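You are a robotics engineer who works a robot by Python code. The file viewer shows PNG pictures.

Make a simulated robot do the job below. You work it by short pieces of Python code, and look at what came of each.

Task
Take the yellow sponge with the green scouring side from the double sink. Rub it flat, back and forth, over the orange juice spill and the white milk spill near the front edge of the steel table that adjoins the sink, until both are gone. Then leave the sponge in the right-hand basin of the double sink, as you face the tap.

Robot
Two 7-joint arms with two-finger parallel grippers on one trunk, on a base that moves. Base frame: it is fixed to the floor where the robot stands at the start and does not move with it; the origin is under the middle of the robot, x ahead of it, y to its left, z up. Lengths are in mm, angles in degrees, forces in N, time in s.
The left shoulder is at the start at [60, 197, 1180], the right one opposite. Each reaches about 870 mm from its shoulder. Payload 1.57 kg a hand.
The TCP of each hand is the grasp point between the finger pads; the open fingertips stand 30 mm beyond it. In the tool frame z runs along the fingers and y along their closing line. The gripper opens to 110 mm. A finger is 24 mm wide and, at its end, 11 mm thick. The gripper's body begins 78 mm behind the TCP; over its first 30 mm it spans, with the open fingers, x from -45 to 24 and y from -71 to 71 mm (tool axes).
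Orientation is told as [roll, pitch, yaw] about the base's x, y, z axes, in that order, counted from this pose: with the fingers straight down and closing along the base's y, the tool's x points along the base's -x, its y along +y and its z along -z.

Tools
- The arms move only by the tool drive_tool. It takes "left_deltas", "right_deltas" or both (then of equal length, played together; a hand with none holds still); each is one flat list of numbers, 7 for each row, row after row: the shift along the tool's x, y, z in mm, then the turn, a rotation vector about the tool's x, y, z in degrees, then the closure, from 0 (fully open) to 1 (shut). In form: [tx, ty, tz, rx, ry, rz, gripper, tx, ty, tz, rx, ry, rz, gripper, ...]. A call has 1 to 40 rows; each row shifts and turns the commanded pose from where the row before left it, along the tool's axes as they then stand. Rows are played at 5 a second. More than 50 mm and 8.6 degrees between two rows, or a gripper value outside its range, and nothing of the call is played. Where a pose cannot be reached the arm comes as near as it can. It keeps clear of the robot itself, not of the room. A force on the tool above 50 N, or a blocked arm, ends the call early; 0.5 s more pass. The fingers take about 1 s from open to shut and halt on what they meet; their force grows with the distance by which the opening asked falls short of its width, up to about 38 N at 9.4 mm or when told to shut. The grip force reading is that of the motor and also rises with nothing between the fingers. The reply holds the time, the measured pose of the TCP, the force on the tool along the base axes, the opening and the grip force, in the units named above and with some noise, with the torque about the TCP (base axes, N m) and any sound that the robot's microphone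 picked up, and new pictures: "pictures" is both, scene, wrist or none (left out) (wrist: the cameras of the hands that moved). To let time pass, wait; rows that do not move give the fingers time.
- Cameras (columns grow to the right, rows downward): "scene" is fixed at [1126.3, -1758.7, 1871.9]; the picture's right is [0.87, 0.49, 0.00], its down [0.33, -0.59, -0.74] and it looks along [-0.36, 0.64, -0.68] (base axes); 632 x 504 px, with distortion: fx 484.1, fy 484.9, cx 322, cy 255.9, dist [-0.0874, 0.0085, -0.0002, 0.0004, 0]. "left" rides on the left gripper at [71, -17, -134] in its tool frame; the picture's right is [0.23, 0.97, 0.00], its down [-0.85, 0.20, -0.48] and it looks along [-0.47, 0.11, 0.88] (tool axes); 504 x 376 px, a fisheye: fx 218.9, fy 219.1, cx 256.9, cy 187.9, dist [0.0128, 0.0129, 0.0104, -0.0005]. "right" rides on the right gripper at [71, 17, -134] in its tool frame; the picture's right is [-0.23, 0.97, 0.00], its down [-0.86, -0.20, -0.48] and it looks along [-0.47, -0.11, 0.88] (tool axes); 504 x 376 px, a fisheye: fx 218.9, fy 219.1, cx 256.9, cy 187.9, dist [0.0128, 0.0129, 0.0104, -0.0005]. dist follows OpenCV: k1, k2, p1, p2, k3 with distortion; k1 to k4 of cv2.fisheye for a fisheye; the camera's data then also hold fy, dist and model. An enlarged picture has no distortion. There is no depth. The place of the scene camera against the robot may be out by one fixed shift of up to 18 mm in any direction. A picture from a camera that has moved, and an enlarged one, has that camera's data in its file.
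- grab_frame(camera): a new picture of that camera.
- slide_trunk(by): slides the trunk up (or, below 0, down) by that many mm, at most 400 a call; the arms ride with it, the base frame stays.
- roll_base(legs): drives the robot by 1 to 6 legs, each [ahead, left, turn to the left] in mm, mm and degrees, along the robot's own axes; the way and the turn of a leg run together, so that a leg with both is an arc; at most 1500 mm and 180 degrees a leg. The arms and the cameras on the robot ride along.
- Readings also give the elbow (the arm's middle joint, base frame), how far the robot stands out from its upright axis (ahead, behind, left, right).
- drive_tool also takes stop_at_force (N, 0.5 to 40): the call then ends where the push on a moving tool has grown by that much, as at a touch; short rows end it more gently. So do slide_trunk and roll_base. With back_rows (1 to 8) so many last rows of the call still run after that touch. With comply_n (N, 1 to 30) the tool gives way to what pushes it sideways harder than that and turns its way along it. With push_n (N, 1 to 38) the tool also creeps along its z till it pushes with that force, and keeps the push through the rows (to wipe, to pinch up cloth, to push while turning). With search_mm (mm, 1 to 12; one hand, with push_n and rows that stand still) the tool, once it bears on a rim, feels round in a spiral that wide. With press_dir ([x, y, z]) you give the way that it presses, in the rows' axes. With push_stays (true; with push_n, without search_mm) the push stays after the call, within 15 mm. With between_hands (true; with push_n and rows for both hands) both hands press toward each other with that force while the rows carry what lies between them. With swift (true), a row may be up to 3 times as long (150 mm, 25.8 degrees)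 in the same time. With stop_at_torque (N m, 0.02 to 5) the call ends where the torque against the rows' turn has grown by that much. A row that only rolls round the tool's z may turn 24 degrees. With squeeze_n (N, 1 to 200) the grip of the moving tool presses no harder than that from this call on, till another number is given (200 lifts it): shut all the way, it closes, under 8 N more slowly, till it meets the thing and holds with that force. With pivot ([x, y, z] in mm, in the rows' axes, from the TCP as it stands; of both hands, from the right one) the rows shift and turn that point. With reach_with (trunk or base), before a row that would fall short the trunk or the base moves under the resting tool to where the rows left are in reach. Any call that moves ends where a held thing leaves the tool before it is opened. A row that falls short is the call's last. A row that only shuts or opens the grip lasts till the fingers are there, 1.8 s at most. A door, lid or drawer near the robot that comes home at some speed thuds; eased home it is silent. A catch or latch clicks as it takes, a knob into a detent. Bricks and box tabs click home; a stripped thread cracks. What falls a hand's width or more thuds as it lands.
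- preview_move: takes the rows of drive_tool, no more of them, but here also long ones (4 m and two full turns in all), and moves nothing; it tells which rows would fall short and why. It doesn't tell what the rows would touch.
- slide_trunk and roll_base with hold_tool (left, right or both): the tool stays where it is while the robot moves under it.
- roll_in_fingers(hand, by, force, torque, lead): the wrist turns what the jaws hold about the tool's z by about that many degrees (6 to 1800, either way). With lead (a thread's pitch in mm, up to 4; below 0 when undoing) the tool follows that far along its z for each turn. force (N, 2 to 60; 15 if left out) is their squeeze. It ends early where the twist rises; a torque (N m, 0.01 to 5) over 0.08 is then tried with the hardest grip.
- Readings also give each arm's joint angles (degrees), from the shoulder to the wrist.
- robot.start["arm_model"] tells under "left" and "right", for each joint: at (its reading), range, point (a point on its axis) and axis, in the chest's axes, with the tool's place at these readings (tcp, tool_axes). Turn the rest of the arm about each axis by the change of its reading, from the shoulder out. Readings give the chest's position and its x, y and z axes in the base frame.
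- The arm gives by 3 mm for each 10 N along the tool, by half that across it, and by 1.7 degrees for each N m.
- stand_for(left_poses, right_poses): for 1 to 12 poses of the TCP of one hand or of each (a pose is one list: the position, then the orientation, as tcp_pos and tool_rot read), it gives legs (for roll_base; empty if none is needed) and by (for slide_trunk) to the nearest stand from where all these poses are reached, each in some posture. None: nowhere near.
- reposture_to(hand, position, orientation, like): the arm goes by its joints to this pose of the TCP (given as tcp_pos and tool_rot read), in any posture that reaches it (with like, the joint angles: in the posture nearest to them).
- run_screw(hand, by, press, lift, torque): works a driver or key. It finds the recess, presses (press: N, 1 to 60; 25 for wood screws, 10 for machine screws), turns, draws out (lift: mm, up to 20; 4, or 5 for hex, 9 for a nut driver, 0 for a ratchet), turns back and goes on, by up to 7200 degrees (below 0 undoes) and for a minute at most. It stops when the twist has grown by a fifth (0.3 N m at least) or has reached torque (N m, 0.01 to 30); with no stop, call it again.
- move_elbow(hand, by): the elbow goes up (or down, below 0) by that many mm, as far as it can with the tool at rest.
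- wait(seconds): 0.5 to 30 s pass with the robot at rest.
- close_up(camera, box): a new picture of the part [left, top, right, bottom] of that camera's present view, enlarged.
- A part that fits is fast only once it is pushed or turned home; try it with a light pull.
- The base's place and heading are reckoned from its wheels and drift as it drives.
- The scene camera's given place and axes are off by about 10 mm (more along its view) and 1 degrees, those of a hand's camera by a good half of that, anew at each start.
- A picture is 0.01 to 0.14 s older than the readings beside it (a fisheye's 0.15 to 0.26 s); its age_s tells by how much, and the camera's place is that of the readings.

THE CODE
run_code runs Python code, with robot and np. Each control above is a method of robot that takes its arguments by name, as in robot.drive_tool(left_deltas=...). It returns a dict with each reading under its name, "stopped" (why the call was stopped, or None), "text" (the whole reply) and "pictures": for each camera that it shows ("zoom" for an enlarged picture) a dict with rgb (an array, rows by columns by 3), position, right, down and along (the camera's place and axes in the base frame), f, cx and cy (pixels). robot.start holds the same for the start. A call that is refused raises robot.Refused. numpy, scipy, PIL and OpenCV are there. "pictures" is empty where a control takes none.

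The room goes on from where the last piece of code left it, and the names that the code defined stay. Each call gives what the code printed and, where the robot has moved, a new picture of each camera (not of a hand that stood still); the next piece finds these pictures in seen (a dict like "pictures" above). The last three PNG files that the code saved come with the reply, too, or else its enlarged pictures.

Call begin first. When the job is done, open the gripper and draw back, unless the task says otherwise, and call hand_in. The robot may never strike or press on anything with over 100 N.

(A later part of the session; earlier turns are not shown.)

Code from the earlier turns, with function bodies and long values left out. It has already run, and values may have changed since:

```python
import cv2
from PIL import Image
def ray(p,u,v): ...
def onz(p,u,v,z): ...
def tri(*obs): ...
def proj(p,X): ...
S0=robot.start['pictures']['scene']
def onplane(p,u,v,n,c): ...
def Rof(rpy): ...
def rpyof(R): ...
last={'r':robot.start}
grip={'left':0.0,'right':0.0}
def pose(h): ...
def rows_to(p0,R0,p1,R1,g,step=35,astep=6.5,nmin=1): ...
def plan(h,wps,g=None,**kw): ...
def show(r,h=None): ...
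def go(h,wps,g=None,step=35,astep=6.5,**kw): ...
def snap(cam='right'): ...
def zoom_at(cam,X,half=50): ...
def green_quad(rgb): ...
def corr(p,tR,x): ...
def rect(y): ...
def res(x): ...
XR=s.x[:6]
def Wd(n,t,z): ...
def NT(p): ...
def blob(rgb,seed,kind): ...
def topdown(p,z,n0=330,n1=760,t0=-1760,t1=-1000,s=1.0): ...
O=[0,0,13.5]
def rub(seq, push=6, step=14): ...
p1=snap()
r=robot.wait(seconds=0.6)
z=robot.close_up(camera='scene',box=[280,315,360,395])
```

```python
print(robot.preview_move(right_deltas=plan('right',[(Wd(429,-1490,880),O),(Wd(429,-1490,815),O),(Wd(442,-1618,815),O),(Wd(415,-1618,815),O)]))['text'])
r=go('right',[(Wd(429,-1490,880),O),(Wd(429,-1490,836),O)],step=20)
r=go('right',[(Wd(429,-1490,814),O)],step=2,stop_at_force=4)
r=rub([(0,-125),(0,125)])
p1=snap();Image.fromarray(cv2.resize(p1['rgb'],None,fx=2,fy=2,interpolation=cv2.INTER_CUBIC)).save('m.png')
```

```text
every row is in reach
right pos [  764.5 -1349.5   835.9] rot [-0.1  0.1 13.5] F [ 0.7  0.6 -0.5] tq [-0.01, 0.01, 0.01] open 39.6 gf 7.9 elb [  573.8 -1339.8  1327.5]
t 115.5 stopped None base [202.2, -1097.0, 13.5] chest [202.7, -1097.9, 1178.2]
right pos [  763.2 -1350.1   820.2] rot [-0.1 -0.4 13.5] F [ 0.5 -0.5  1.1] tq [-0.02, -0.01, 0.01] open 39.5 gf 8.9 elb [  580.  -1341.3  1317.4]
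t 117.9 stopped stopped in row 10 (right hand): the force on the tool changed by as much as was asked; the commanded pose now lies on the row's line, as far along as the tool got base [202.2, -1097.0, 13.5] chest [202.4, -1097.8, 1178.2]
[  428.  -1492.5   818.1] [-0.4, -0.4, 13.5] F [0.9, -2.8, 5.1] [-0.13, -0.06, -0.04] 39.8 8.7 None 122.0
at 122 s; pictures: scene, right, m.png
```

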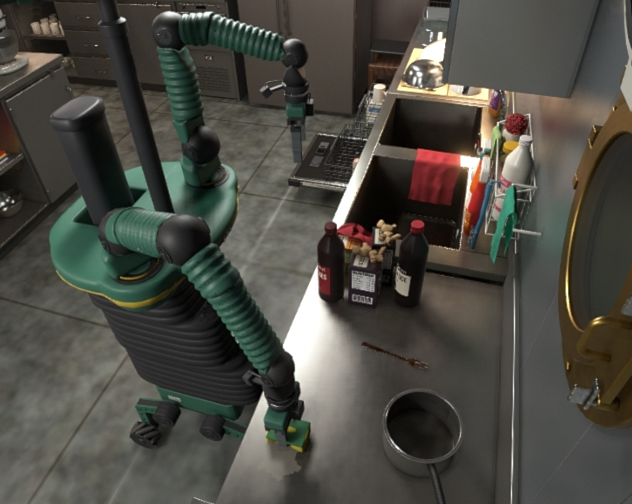

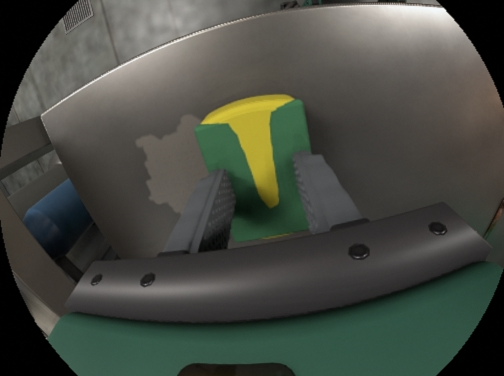

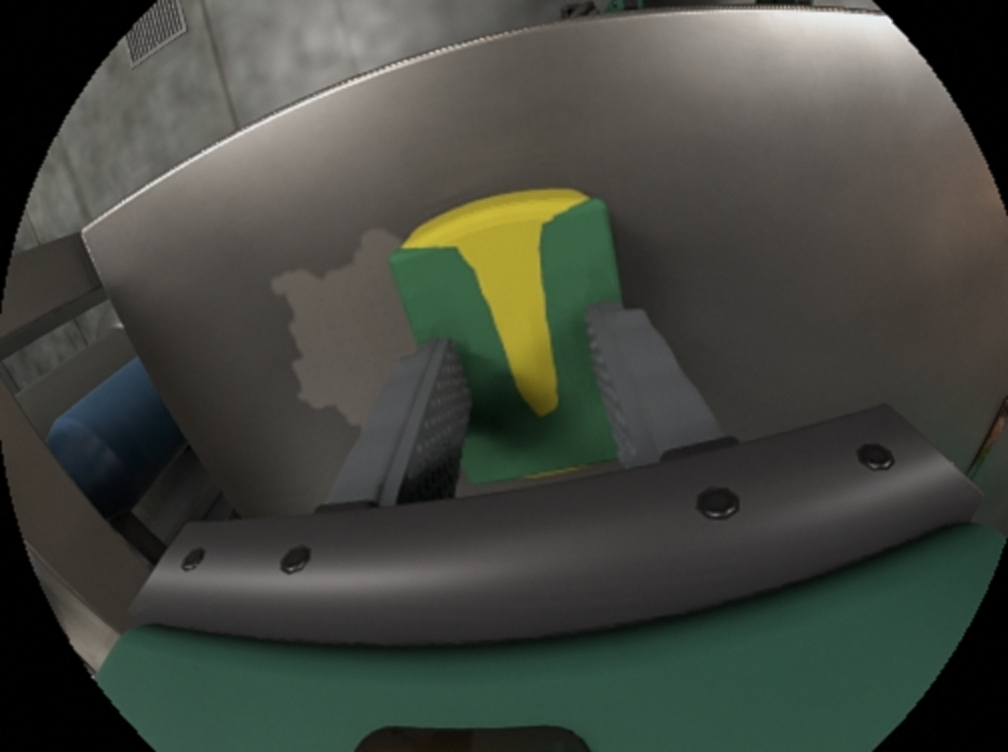

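```python
r=rub([(0,-128),(0,135),(14,-135),(0,135)])
r=rub([(-28,-135),(0,135),(14,-135),(0,135)])
p1=snap()
r=rub([(14,-135),(0,135),(-28,-135),(0,135)])
p2=snap()
Image.fromarray(cv2.resize(np.hstack([p1['rgb'][:280,:380],p2['rgb'][:280,:380]]),None,fx=2,fy=2,interpolation=cv2.INTER_CUBIC)).save('m.png')
```

```text
[  441.3 -1485.    815.3] [-0.4, -0.4, 13.4] F [0.1, -2.8, 6.0] [-0.11, 0.02, 0.0] 39.8 8.8 None 130.5
[  428.6 -1485.3   817.2] [-0.4, -0.4, 13.4] F [1.0, -1.9, 5.8] [-0.09, -0.02, 0.01] 39.8 8.8 None 139.0
[  414.2 -1485.    816.4] [-0.4, -0.4, 13.5] F [0.4, -2.5, 6.1] [-0.13, -0.02, 0.0] 39.8 9.0 None 147.5
at 148 s; pictures: scene, right, m.png
```

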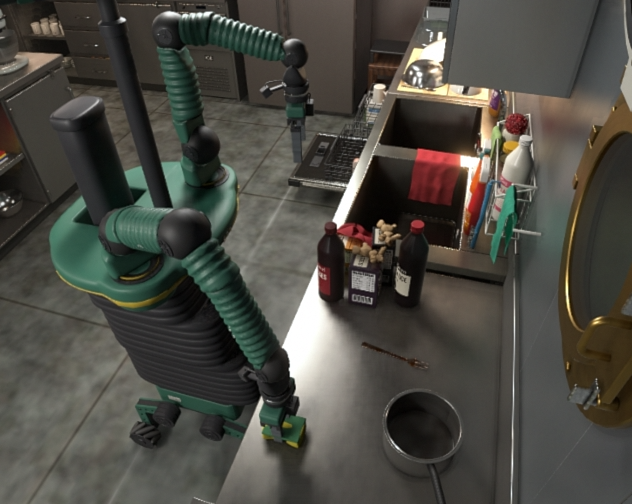

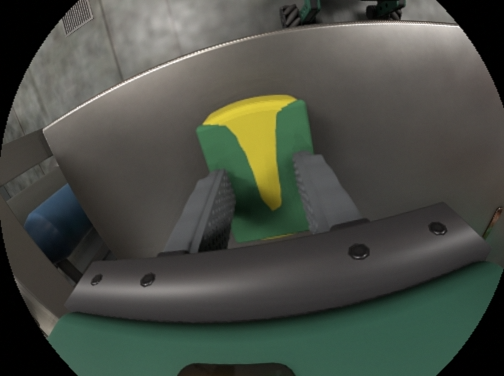

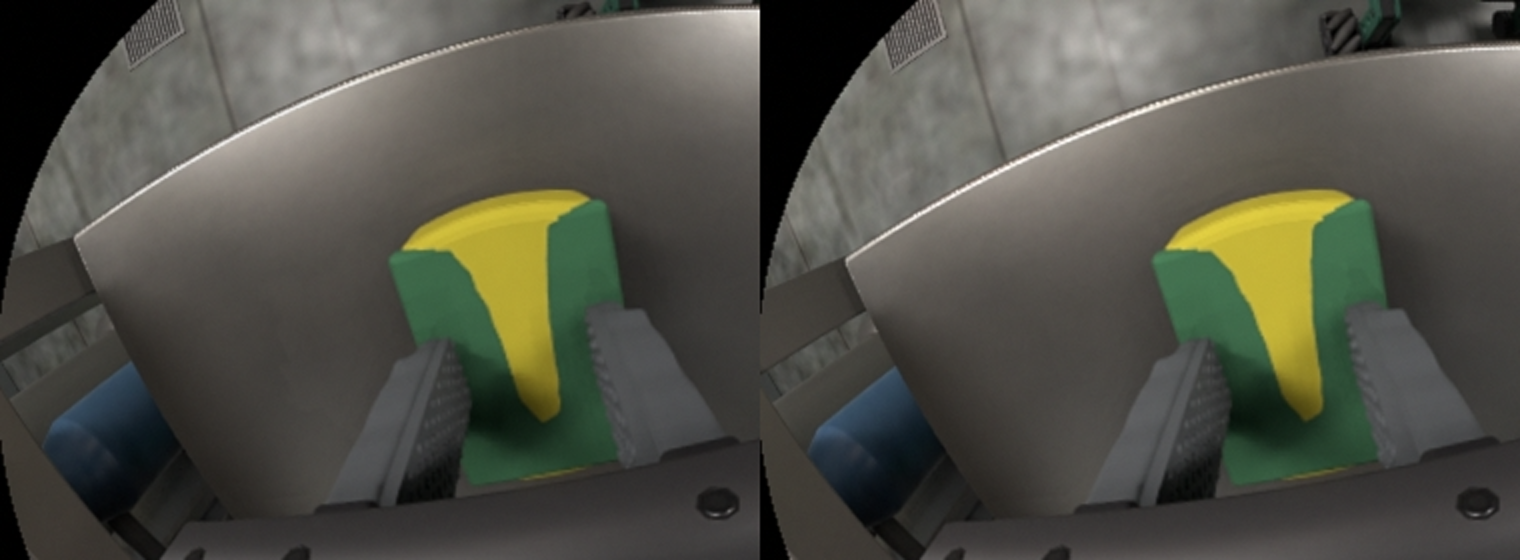

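```python
r=rub([(14,-135),(0,135),(10,-135),(-10,135)])
r=go('right',[(Wd(430,-1485,880),O)],step=12)
r=go('right',[(Wd(450,-1385,930),O)],step=20)
r=robot.wait(seconds=0.6);last['r']=r
def inspect(cam,X,half,k=4):
    p,z=zoom_at(cam,X,half);acc=z['rgb'].astype(float)
    for i in range(2): acc+=zoom_at(cam,X,half)[1]['rgb']
    a=acc/3;hp=np.clip(128+k*(cv2.GaussianBlur(a,(0,0),1.5)-cv2.GaussianBlur(a,(0,0),25)),0,255)
    return np.vstack([cv2.resize(a.astype(np.uint8),(400,400)),cv2.resize(hp.astype(np.uint8),(400,400))])
ims=[inspect('right',Wd(433,-1223,773),50,8),inspect('right',Wd(428,-1553,773),50,8),inspect('scene',Wd(453,-1516,770),35,8)]
Image.fromarray(np.hstack(ims)).save('m.png')
```

```text
[  427.6 -1485.6   816.4] [-0.3, -0.4, 13.5] F [1.4, -2.8, 5.8] [-0.12, -0.08, 0.03] 39.8 9.1 None 156.1
right pos [  765.7 -1340.    878.7] rot [ 0.3  0.3 13.5] F [-0.8  0.5  0. ] tq [0.0, 0.01, 0.01] open 39.4 gf 8.0 elb [  561.1 -1324.8  1355.9]
t 157.7 stopped None base [202.2, -1097.0, 13.5] chest [203.2, -1097.8, 1178.9]
right pos [  758.2 -1243.    929.7] rot [-0.1 -0.2 13.4] F [-0.2 -0.7 -1. ] tq [-0.01, -0.01, -0.03] open 39.4 gf 7.6 elb [  533.5 -1270.9  1392.4]
t 160.1 stopped None base [202.3, -1097.0, 13.5] chest [203.0, -1097.4, 1178.9]
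at 161 s; pictures: scene, right, m.png
```

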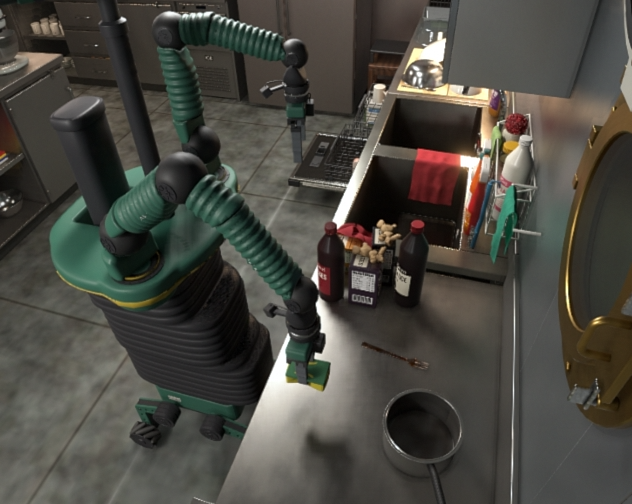

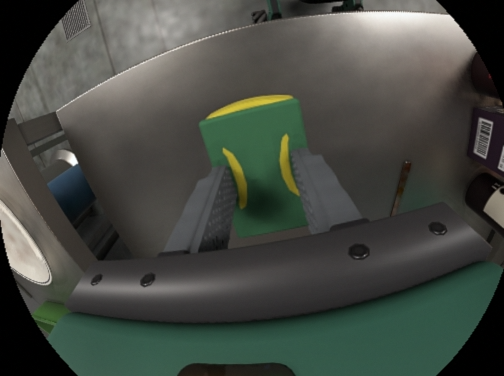

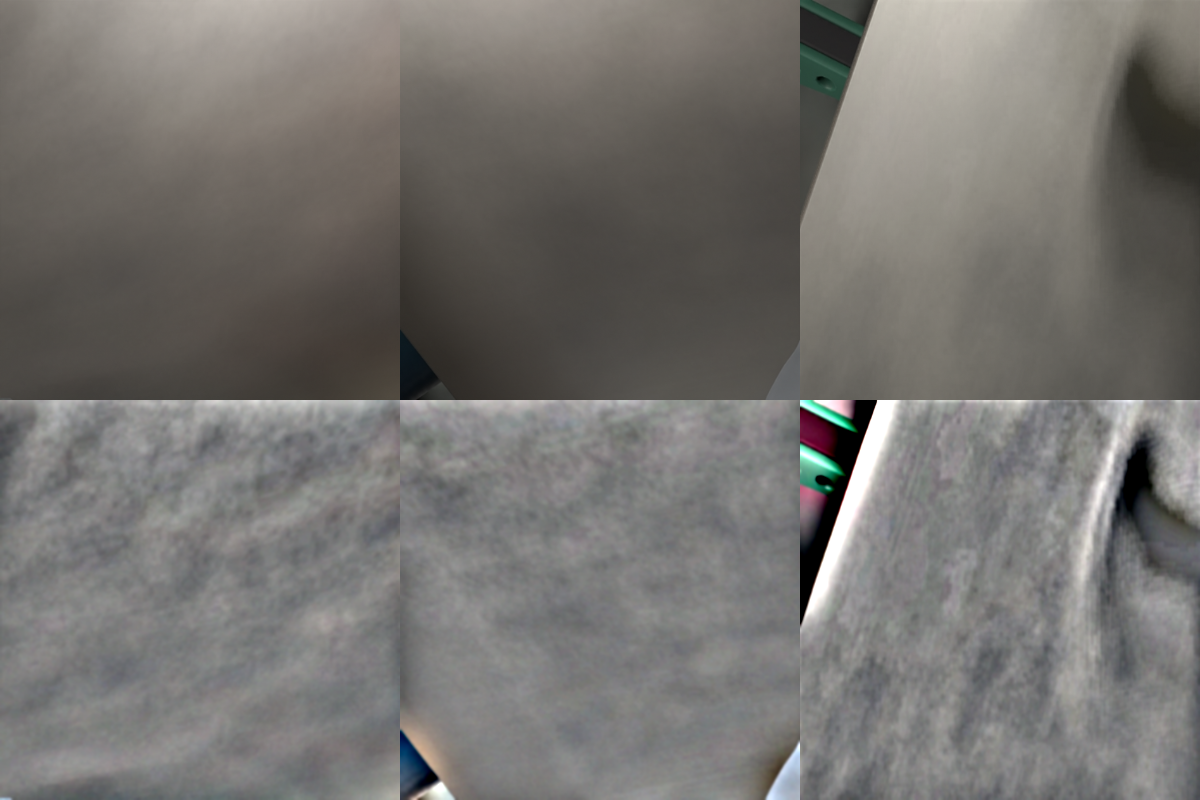

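```python
r=go('right',[(Wd(400,-1370,1050),O),(Wd(340,-1315,1190),O)],step=25)
r=robot.roll_base(legs=[[0,800,0]]);last['r']=r;show(r);print(r['stands out'])
z=robot.close_up(camera='scene',box=[220,200,520,504])
```

```text
right pos [  637.  -1199.7  1191. ] rot [ 0.2  0.  13.6] F [-0.3  0.1 -0.8] tq [-0.01, 0.0, 0.01] open 39.4 gf 7.6 elb [  338.3 -1268.9  1490.9]
t 163.8 stopped None base [202.2, -1097.0, 13.5] chest [202.2, -1095.9, 1179.3]
left pos [ 262.1   29.5 1191.2] rot [-0.2 -0.1 27.6] F [0.4 0.5 0.9] tq [-0.03, -0.02, 0.02] open 109.9 gf 0.1 elb [ -19.4 -100.  1492.8]
right pos [ 437.  -403.9 1190.6] rot [ 0.1  0.1 14.2] F [-0.2 -0.5  0.1] tq [-0.01, -0.02, 0.02] open 39.4 gf 7.5 elb [ 137.8 -477.8 1492.2]
t 167.9 stopped None base [0.1, -311.3, 14.0] chest [0.7, -303.2, 1179.3]
[445.0, 332.0, 336.0, 309.0]
at 168 s; pictures: scene, right, left, 176_zoom.png
```

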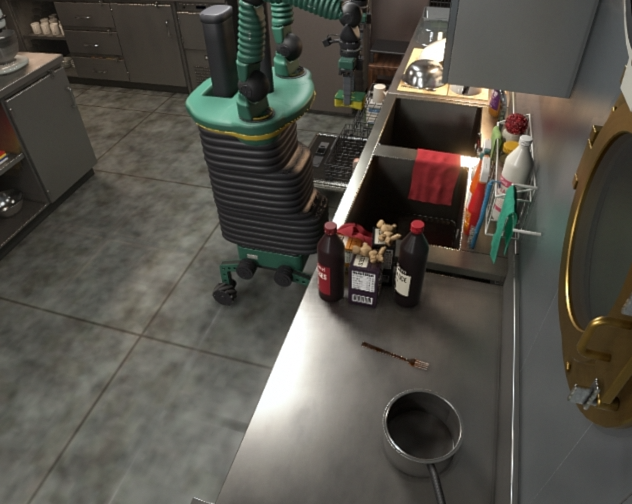

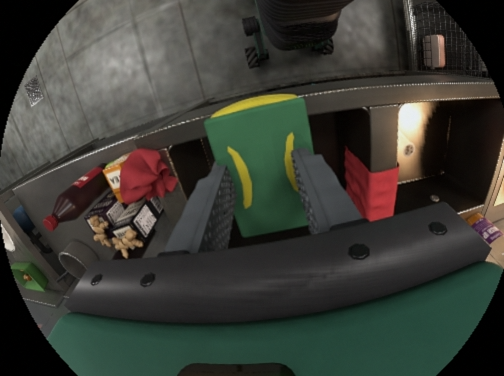

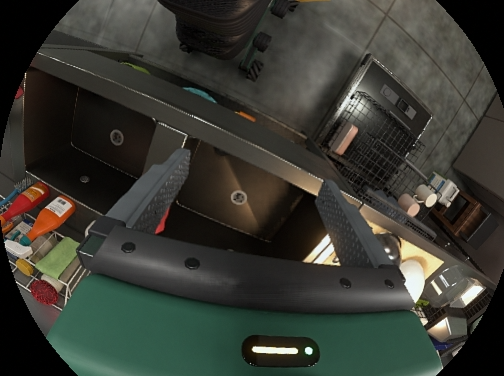

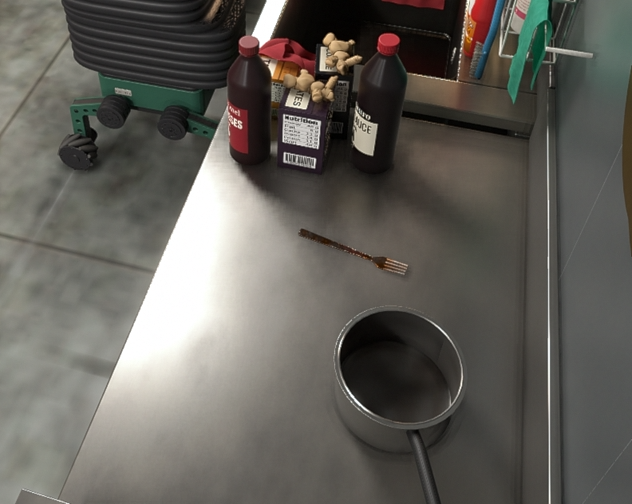

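```python
w=[(Wd(400,-80,1130),[0,-50,10])]
t=robot.preview_move(left_deltas=plan('left',w))['text'];print(t)
if 'every row' in t: r=go('left',w,step=25)
VB=[]
for n,t_,z in [(480,-400,1050),(500,-560,1030),(560,-470,980)]:
    r=go('right',[(Wd(n,t_,z),O)],step=25)
    r=robot.wait(seconds=0.6);last['r']=r
    VB.append(corr(snap(),pose('right')[1],XR))
Image.fromarray(np.hstack([v['rgb'] for v in VB])).save('m.png')
Image.fromarray(cv2.resize(snap('left')['rgb'][::-1,::-1],None,fx=2,fy=2,interpolation=cv2.INTER_CUBIC)).save('m2.png')
```

```text
every row is in reach
left pos [ 407.9   11.2 1130. ] rot [  0.7 -49.8   9.4] F [0.  0.5 0.1] tq [-0.01, 0.01, -0.01] open 109.9 gf 0.1 elb [ -10.2  -60.  1488.4]
t 170.8 stopped None base [-0.7, -309.4, 14.3] chest [2.1, -309.0, 1179.0]
right pos [ 560.  -275.3 1050.3] rot [ 0.2  0.  13.6] F [-0.9 -0.6  0.6] tq [0.0, 0.01, 0.0] open 39.4 gf 7.2 elb [ 308.9 -420.6 1408.5]
t 173.4 stopped None base [-0.6, -309.4, 14.3] chest [2.2, -308.5, 1179.0]
right pos [ 618.1 -428.6 1031.5] rot [-0.6 -0.1 13.2] F [ 0.3 -0.1 -0.7] tq [0.04, 0.01, 0.0] open 39.4 gf 7.6 elb [ 329.5 -474.9 1399.3]
t 176.4 stopped None base [-0.7, -309.4, 14.3] chest [1.2, -309.5, 1179.3]
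right pos [ 652.9 -323.5  980. ] rot [ 0.   0.3 13.6] F [ 0.5  0.1 -0.8] tq [-0.05, 0.03, 0.0] open 39.4 gf 8.3 elb [ 375.6 -428.  1329.9]
t 178.5 stopped None base [-0.6, -309.4, 14.3] chest [3.5, -308.1, 1179.8]
at 179 s; pictures: scene, right, left, m.png, m2.png
```

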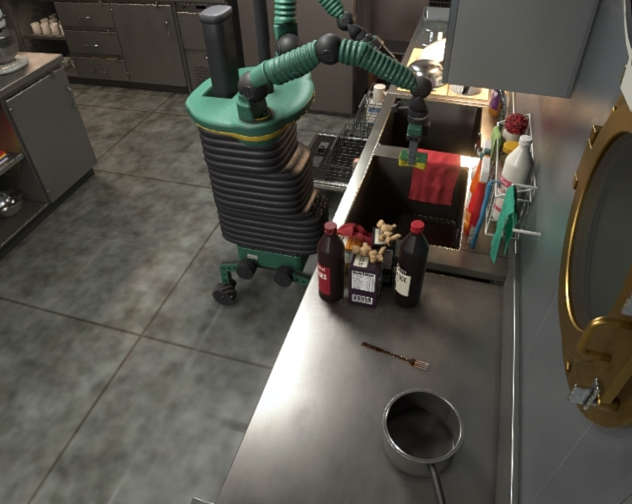

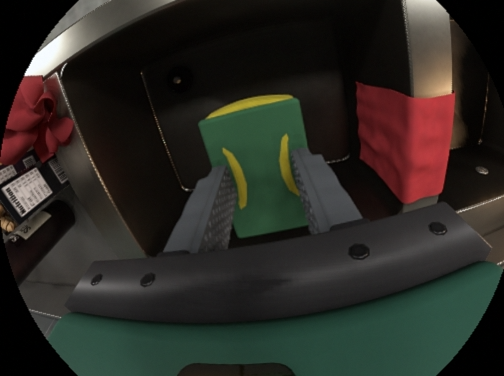

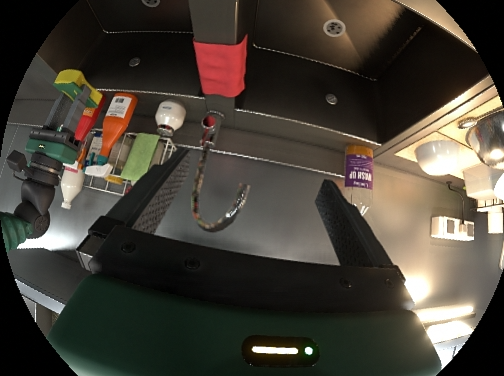

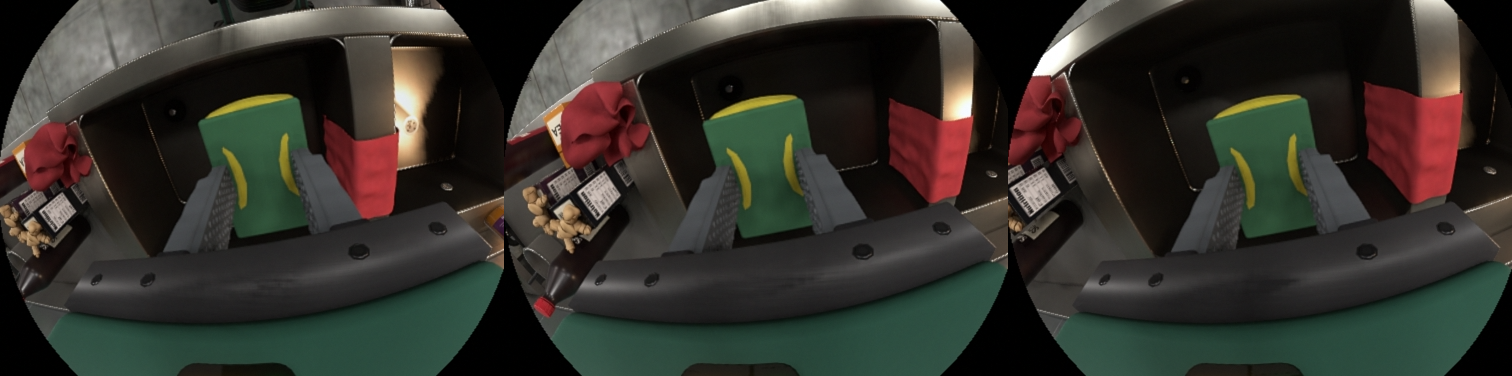

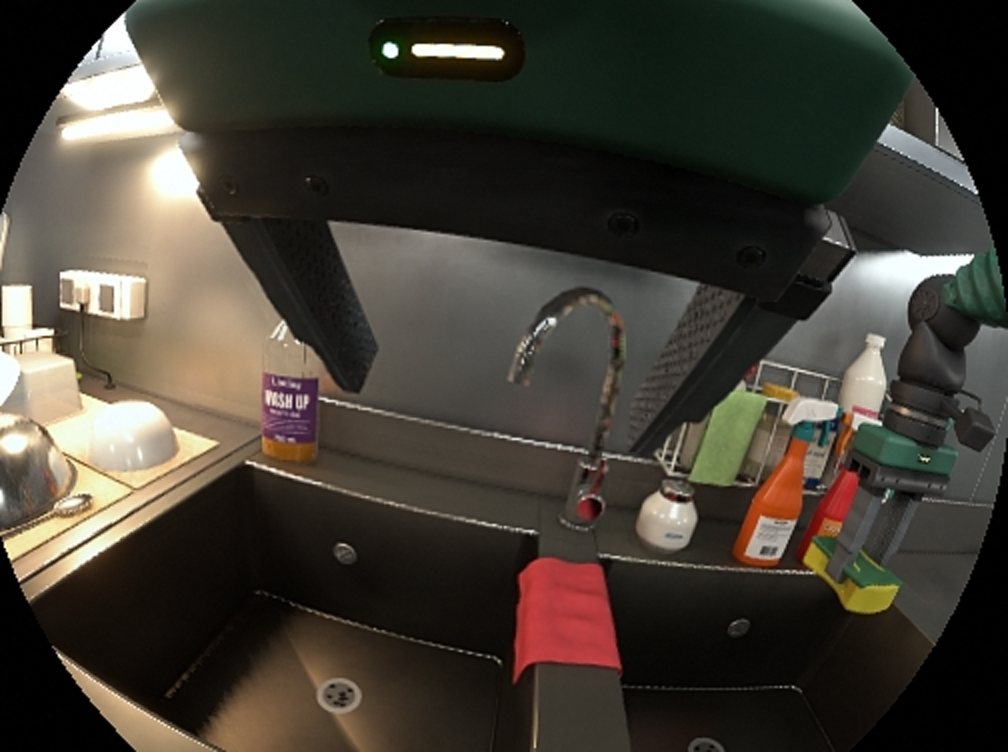

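```python
r=go('left',[(Wd(270,-50,1190),[0,0,20])],step=25)
for nme,o in dict(rimFR=[(83,121),(133,74),(62,66)],plug=[(172,112),(225,88),(177,80)],floorFR=[(143,105),(189,82),(141,72)],clothtop=[(366,141),(438,122),(412,97)],clothlow=[(324,115),(386,98),(357,82)]).items():
    x,e=tri(*[(VB[i],*o[i]) for i in range(3)]);print(nme,NT(x),e)
x,e=tri((VB[1],372,162),(VB[2],348,157));print('floor back left',NT(x),e)
x,e=tri((VB[0],178,200),(VB[2],186,190));print('floor back right',NT(x),e)
print(robot.preview_move(right_deltas=plan('right',[(Wd(560,-470,600),O)],step=20))['text'])
print(robot.stand_for(right_poses=[list(Wd(560,-470,590))+O,list(Wd(560,-470,900))+O])['text'])
```

```text
left pos [ 275.3   15.3 1188.9] rot [-0.4 -0.1 20. ] F [0.  0.2 0. ] tq [0.03, 0.0, -0.02] open 109.9 gf 0.1 elb [ -13.3 -102.4 1491.8]
t 181.3 stopped None base [-0.7, -309.4, 14.3] chest [2.5, -309.1, 1178.4]
rimFR [ 378.  -733.5  821.7] [8.1, 6.8, 1.6]
plug [ 447.5 -646.2  567.1] [0.7, 2.1, 2.7]
floorFR [ 397.8 -732.3  565.4] [3.1, 3.5, 3.3]
clothtop [ 565.9 -216.4  791.6] [5.0, 3.0, 7.6]
clothlow [ 542.3 -248.4  632.3] [0.4, 1.8, 1.4]
floor back left [ 754.3 -257.8  549.5] [0.2, 0.2]
floor back right [ 733.2 -732.9  568.5] [9.4, 9.4]
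right hand would fall short: row 17, 18, 19, 20 (row 17: the arm is stretched; short by 20.0 mm and 0.0 degrees; the last pose is in reach with the trunk moved by -100.0 mm; with reach_with the robot looks for a place from which the rows are in reach)
legs: [[75.0, 0.0, 0.0], [0.0, 0.0, 15.0]]
by: -200.0
at 181 s; pictures: scene, left
```

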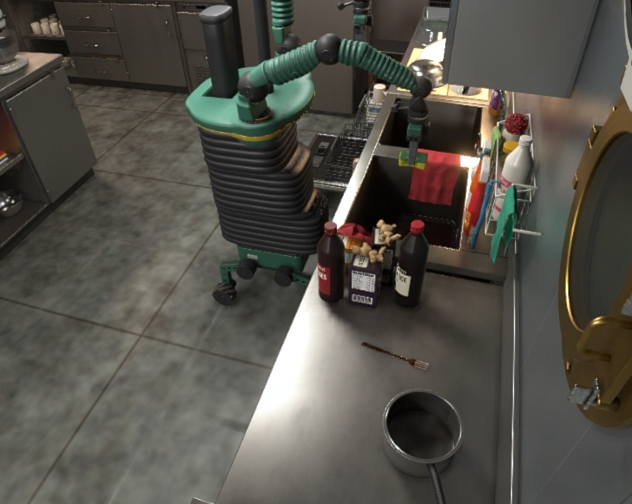

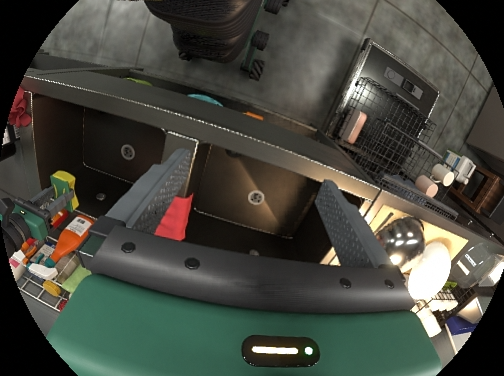

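```python
r=go('right',[(Wd(550,-420,990),O)],step=20)
r=robot.slide_trunk(by=-200,stop_at_force=8);last['r']=r;show(r)
print(robot.preview_move(right_deltas=plan('right',[(Wd(550,-420,585),O)],step=20))['text'])
```

```text
right pos [ 633.6 -280.4  990.1] rot [ 0.   0.  13.7] F [ 0.7 -0.1 -0.6] tq [-0.02, 0.01, 0.02] open 39.4 gf 7.9 elb [ 363.1 -401.8 1336.4]
t 182.7 stopped None base [-0.7, -309.4, 14.3] chest [2.3, -308.9, 1178.4]
left pos [274.3  14.5 989.7] rot [-0.4  0.  20. ] F [ 0.   0.3 -0.4] tq [0.03, 0.02, 0.0] open 109.9 gf 0.1 elb [ -13.8 -100.  1291.7]
right pos [ 633.5 -280.9  789.5] rot [ 0.   0.1 13.7] F [-0.3 -0.1 -0.7] tq [0.02, 0.02, 0.01] open 39.4 gf 7.7 elb [ 362.3 -404.6 1137.8]
t 195.7 stopped None base [-0.7, -309.4, 14.3] chest [1.4, -308.3, 980.0]
every row is in reach
at 196 s; pictures: scene, right, left
```

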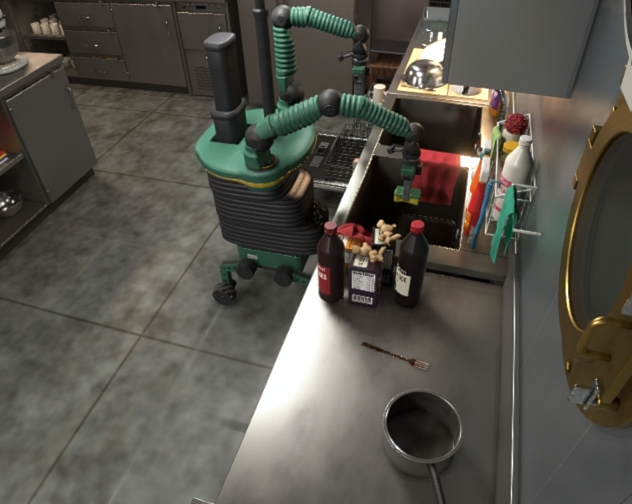

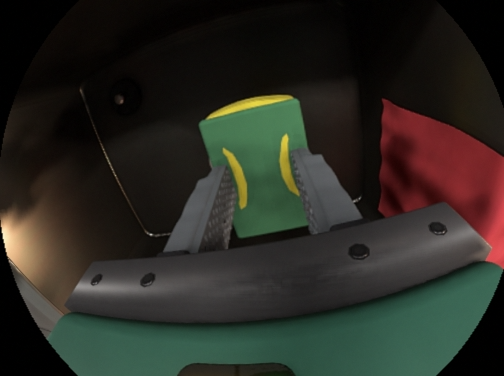

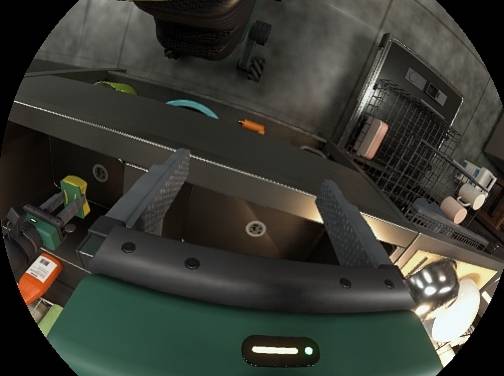

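```python
r=go('right',[(Wd(550,-420,635),O)],step=10,stop_at_force=6)
if not r['stopped']:
    r=go('right',[(Wd(550,-420,585),O)],step=2.5,stop_at_force=3.5)
r=robot.wait(seconds=0.8);last['r']=r;show(r,'right')
```

```text
right pos [ 632.3 -279.1  633.2] rot [ 0.   0.1 13.7] F [ 0.5  0.4 -0.4] tq [0.01, -0.01, -0.03] open 39.4 gf 8.1 elb [ 397.1 -389.4 1051.9]
t 202.3 stopped None base [-0.7, -309.4, 14.3] chest [1.5, -308.2, 980.0]
right pos [ 634.3 -282.8  586.1] rot [ 0.  -0.4 13.3] F [-0.2  0.7  0.2] tq [0.0, -0.02, 0.01] open 39.4 gf 8.0 elb [ 402.1 -388.2 1014.4]
t 206.7 stopped None base [-0.7, -309.4, 14.3] chest [1.3, -308.2, 980.0]
right pos [ 634.2 -282.8  586.1] rot [ 0.  -0.4 13.3] F [ 0.4 -0.5  0.6] tq [0.02, 0.0, 0.02] open 39.4 gf 7.7 elb [ 402.1 -388.2 1014.4]
t 207.5 stopped None base [-0.7, -309.4, 14.3] chest [1.3, -308.2, 980.0]
at 208 s; pictures: scene, right
```

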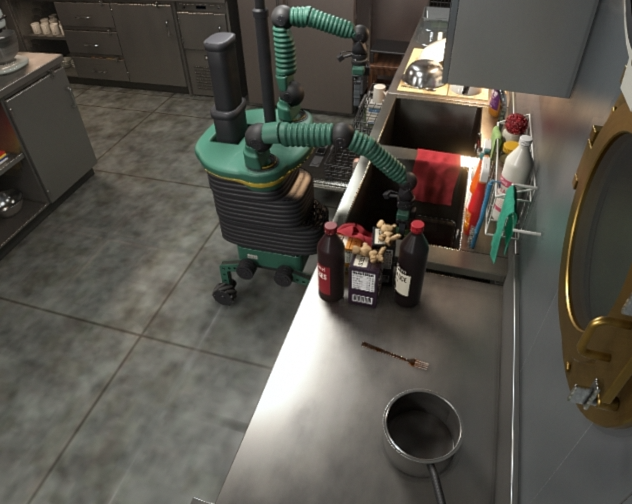

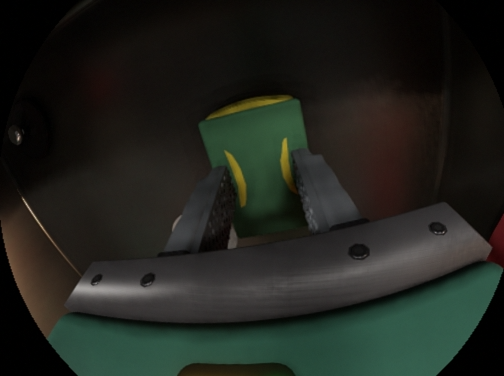

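```python
g=grip['right']
for i in range(14):
    r=robot.drive_tool(right_deltas=[0,0,2,0,0,0,g]+[0,0,0,0,0,0,g]*4);last['r']=r
    print(NT(r['right_tcp_pos']),r['right_contact_force'],r['right_ft_torque'],r['right_opening'],r['stopped'])
    if r['right_contact_force'][2]>2 or r['stopped']: break
```

```text
[ 549.  -422.2  584.4] [0.6, 0.8, 0.2] [-0.01, -0.02, -0.02] 39.4 None
[ 550.  -422.9  582.7] [-0.1, -0.5, 2.8] [0.01, -0.02, -0.02] 39.9 None
at 210 s; pictures: scene, right
```

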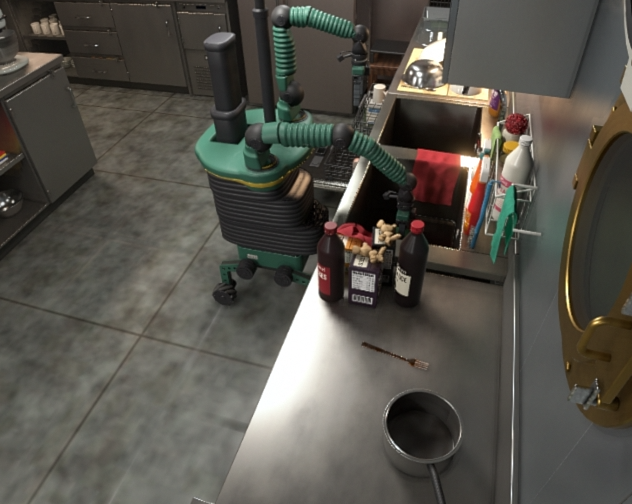

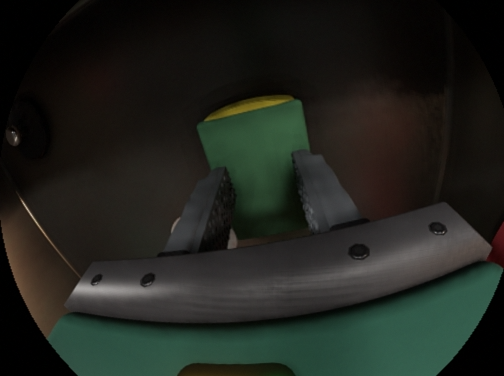

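```python
rows=[]
for g in (0.6,0.54,0.48,0.42,0.35,0.25,0.1,0,0,0): rows+=[0,0,0,0,0,0,g]
r=robot.drive_tool(right_deltas=rows);last['r']=r;grip['right']=0.0;show(r,'right')
r=go('right',[(Wd(550,-422,650),O)],step=10)
p1=snap();Image.fromarray(p1['rgb']).save('m.png')
r=go('right',[(Wd(550,-422,790),O)],step=20)
```

```text
right pos [ 632.1 -282.1  582.6] rot [-0.1  0.2 13.3] F [0.  0.5 0.2] tq [0.01, 0.0, 0.0] open 109.9 gf 0.0 elb [ 402.5 -388.3 1009. ]
t 213.3 stopped None base [-0.7, -309.4, 14.3] chest [1.3, -308.2, 980.0]
right pos [ 633.2 -283.   649.4] rot [ 0.  -0.3 13.2] F [-0.2 -0.2 -0.5] tq [-0.03, -0.05, 0.01] open 109.9 gf 0.1 elb [ 394.1 -391.8 1066.4]
t 215.1 stopped None base [-0.7, -309.4, 14.3] chest [1.2, -308.2, 980.0]
right pos [ 633.9 -281.4  790.9] rot [-0.1 -0.2 13.6] F [-0.5 -0.3 -0.7] tq [0.0, -0.01, -0.01] open 109.9 gf 0.1 elb [ 361.2 -402.5 1138.9]
t 217.1 stopped None base [-0.7, -309.4, 14.3] chest [1.0, -308.3, 980.0]
at 217 s; pictures: scene, right, m.png
```

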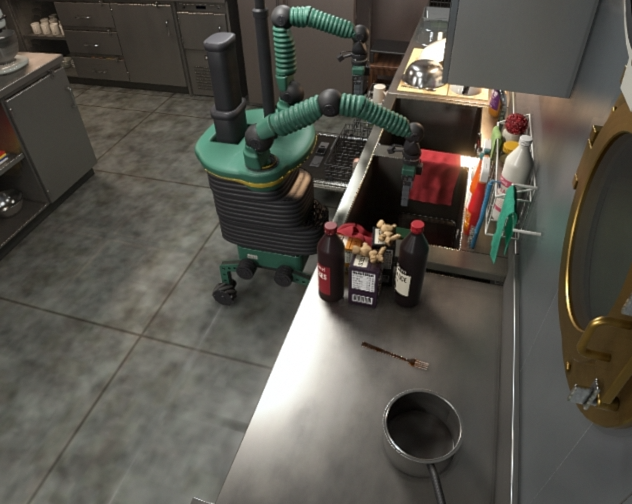

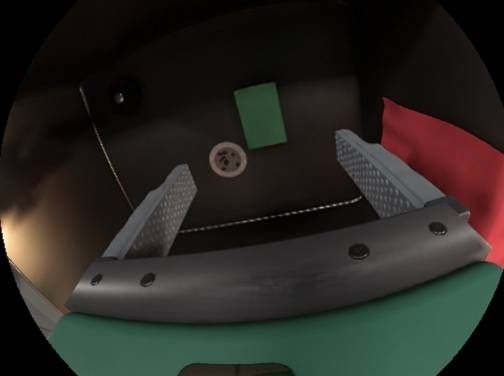

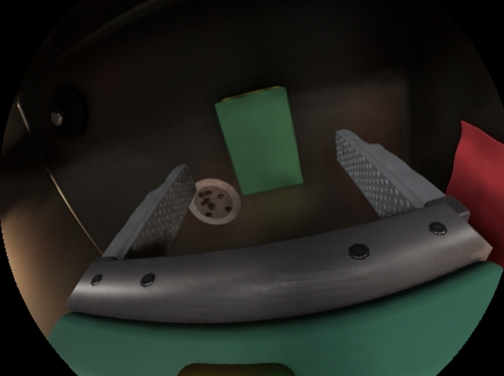

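```python
r=robot.slide_trunk(by=200);last['r']=r;show(r,'right')
r=go('right',[(Wd(380,-470,1130),O)],step=25)
r=robot.wait(seconds=2);last['r']=r
S1=snap('scene')
Image.fromarray(cv2.resize(np.hstack([S0['rgb'][60:,220:560],S1['rgb'][60:,220:560]]),None,fx=2,fy=2,interpolation=cv2.INTER_CUBIC)).save('m.png')
```

```text
right pos [ 634.7 -280.4  989.5] rot [-0.1  0.1 13.7] F [ 0.1 -0.1  0.4] tq [0.01, -0.01, -0.02] open 109.9 gf 0.0 elb [ 362.2 -405.  1335.5]
t 220.1 stopped None base [-0.7, -309.4, 14.3] chest [4.5, -309.6, 1177.6]
right pos [ 479.7 -367.6 1129.6] rot [-0.1  0.  13.7] F [-0.1 -0.3 -1. ] tq [-0.01, 0.01, 0.0] open 109.9 gf 0.1 elb [ 199.4 -466.5 1474.5]
t 222.7 stopped None base [-0.8, -309.4, 14.3] chest [4.0, -310.0, 1177.7]
at 225 s; pictures: scene, right, left, m.png
```

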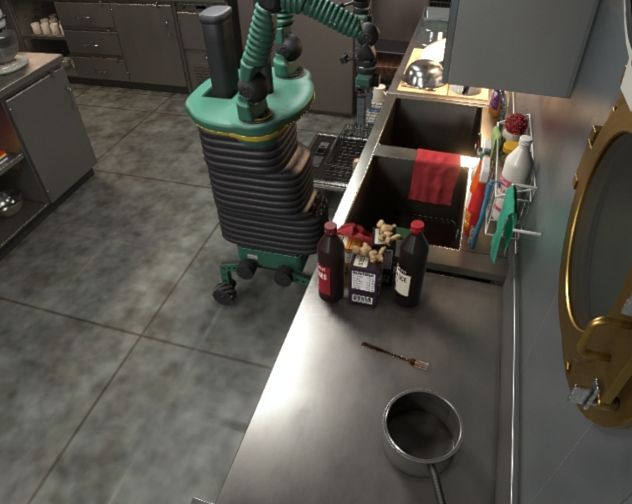

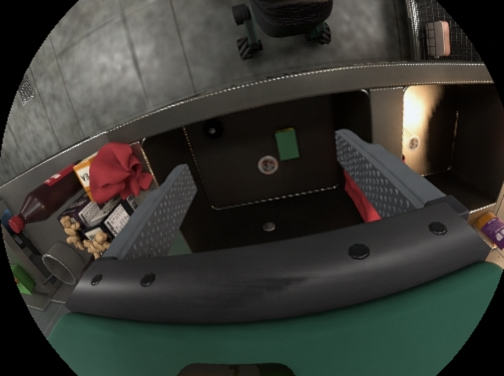

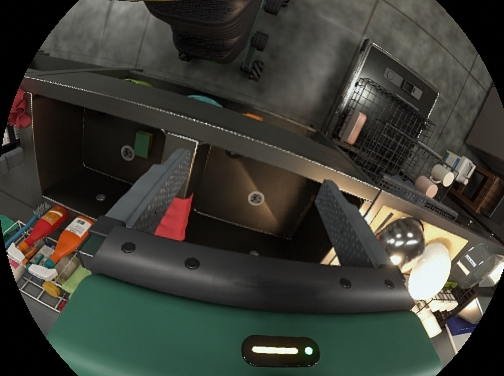

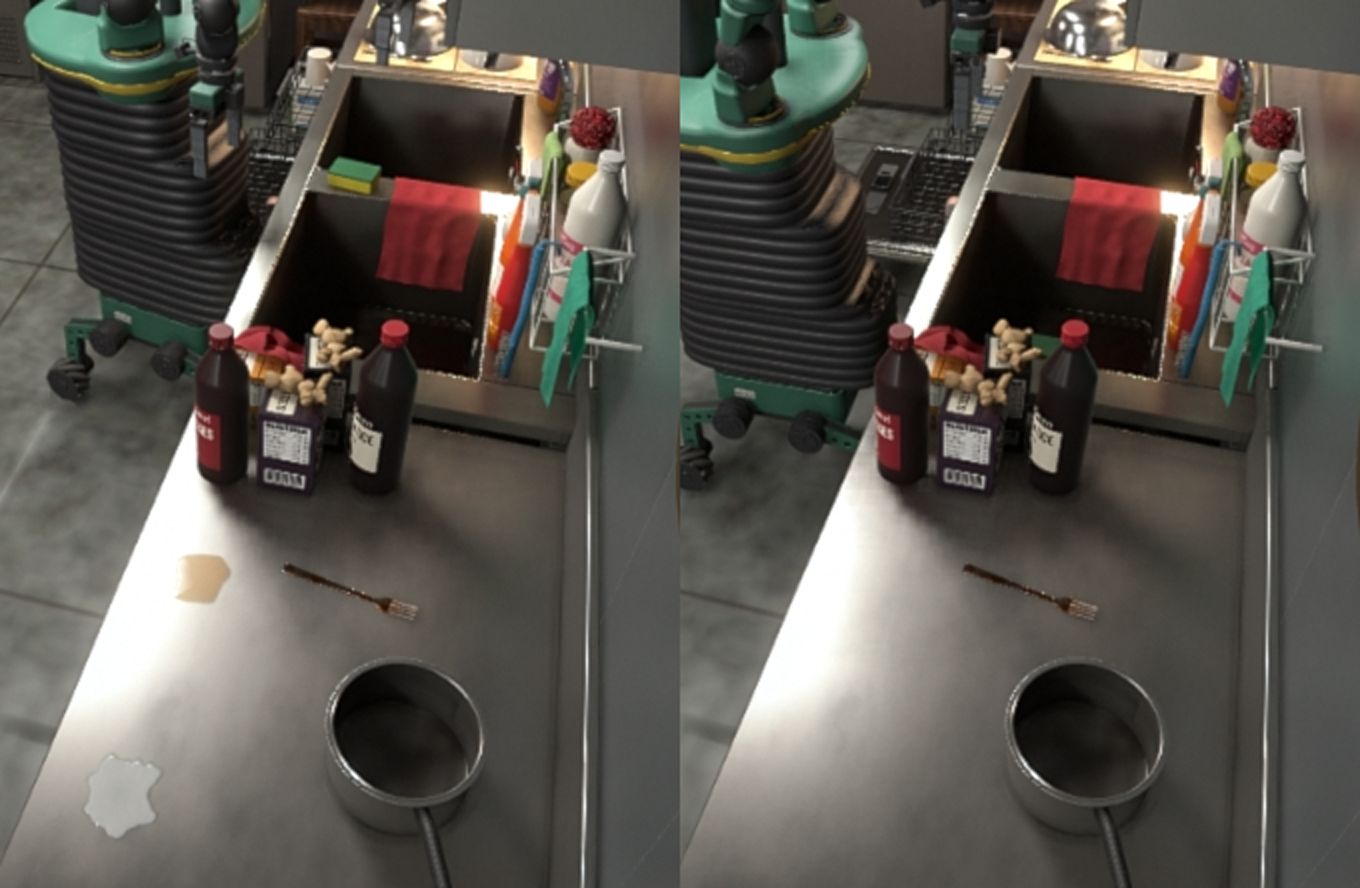

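Request:
hand_in()

```text
Handed in.
```

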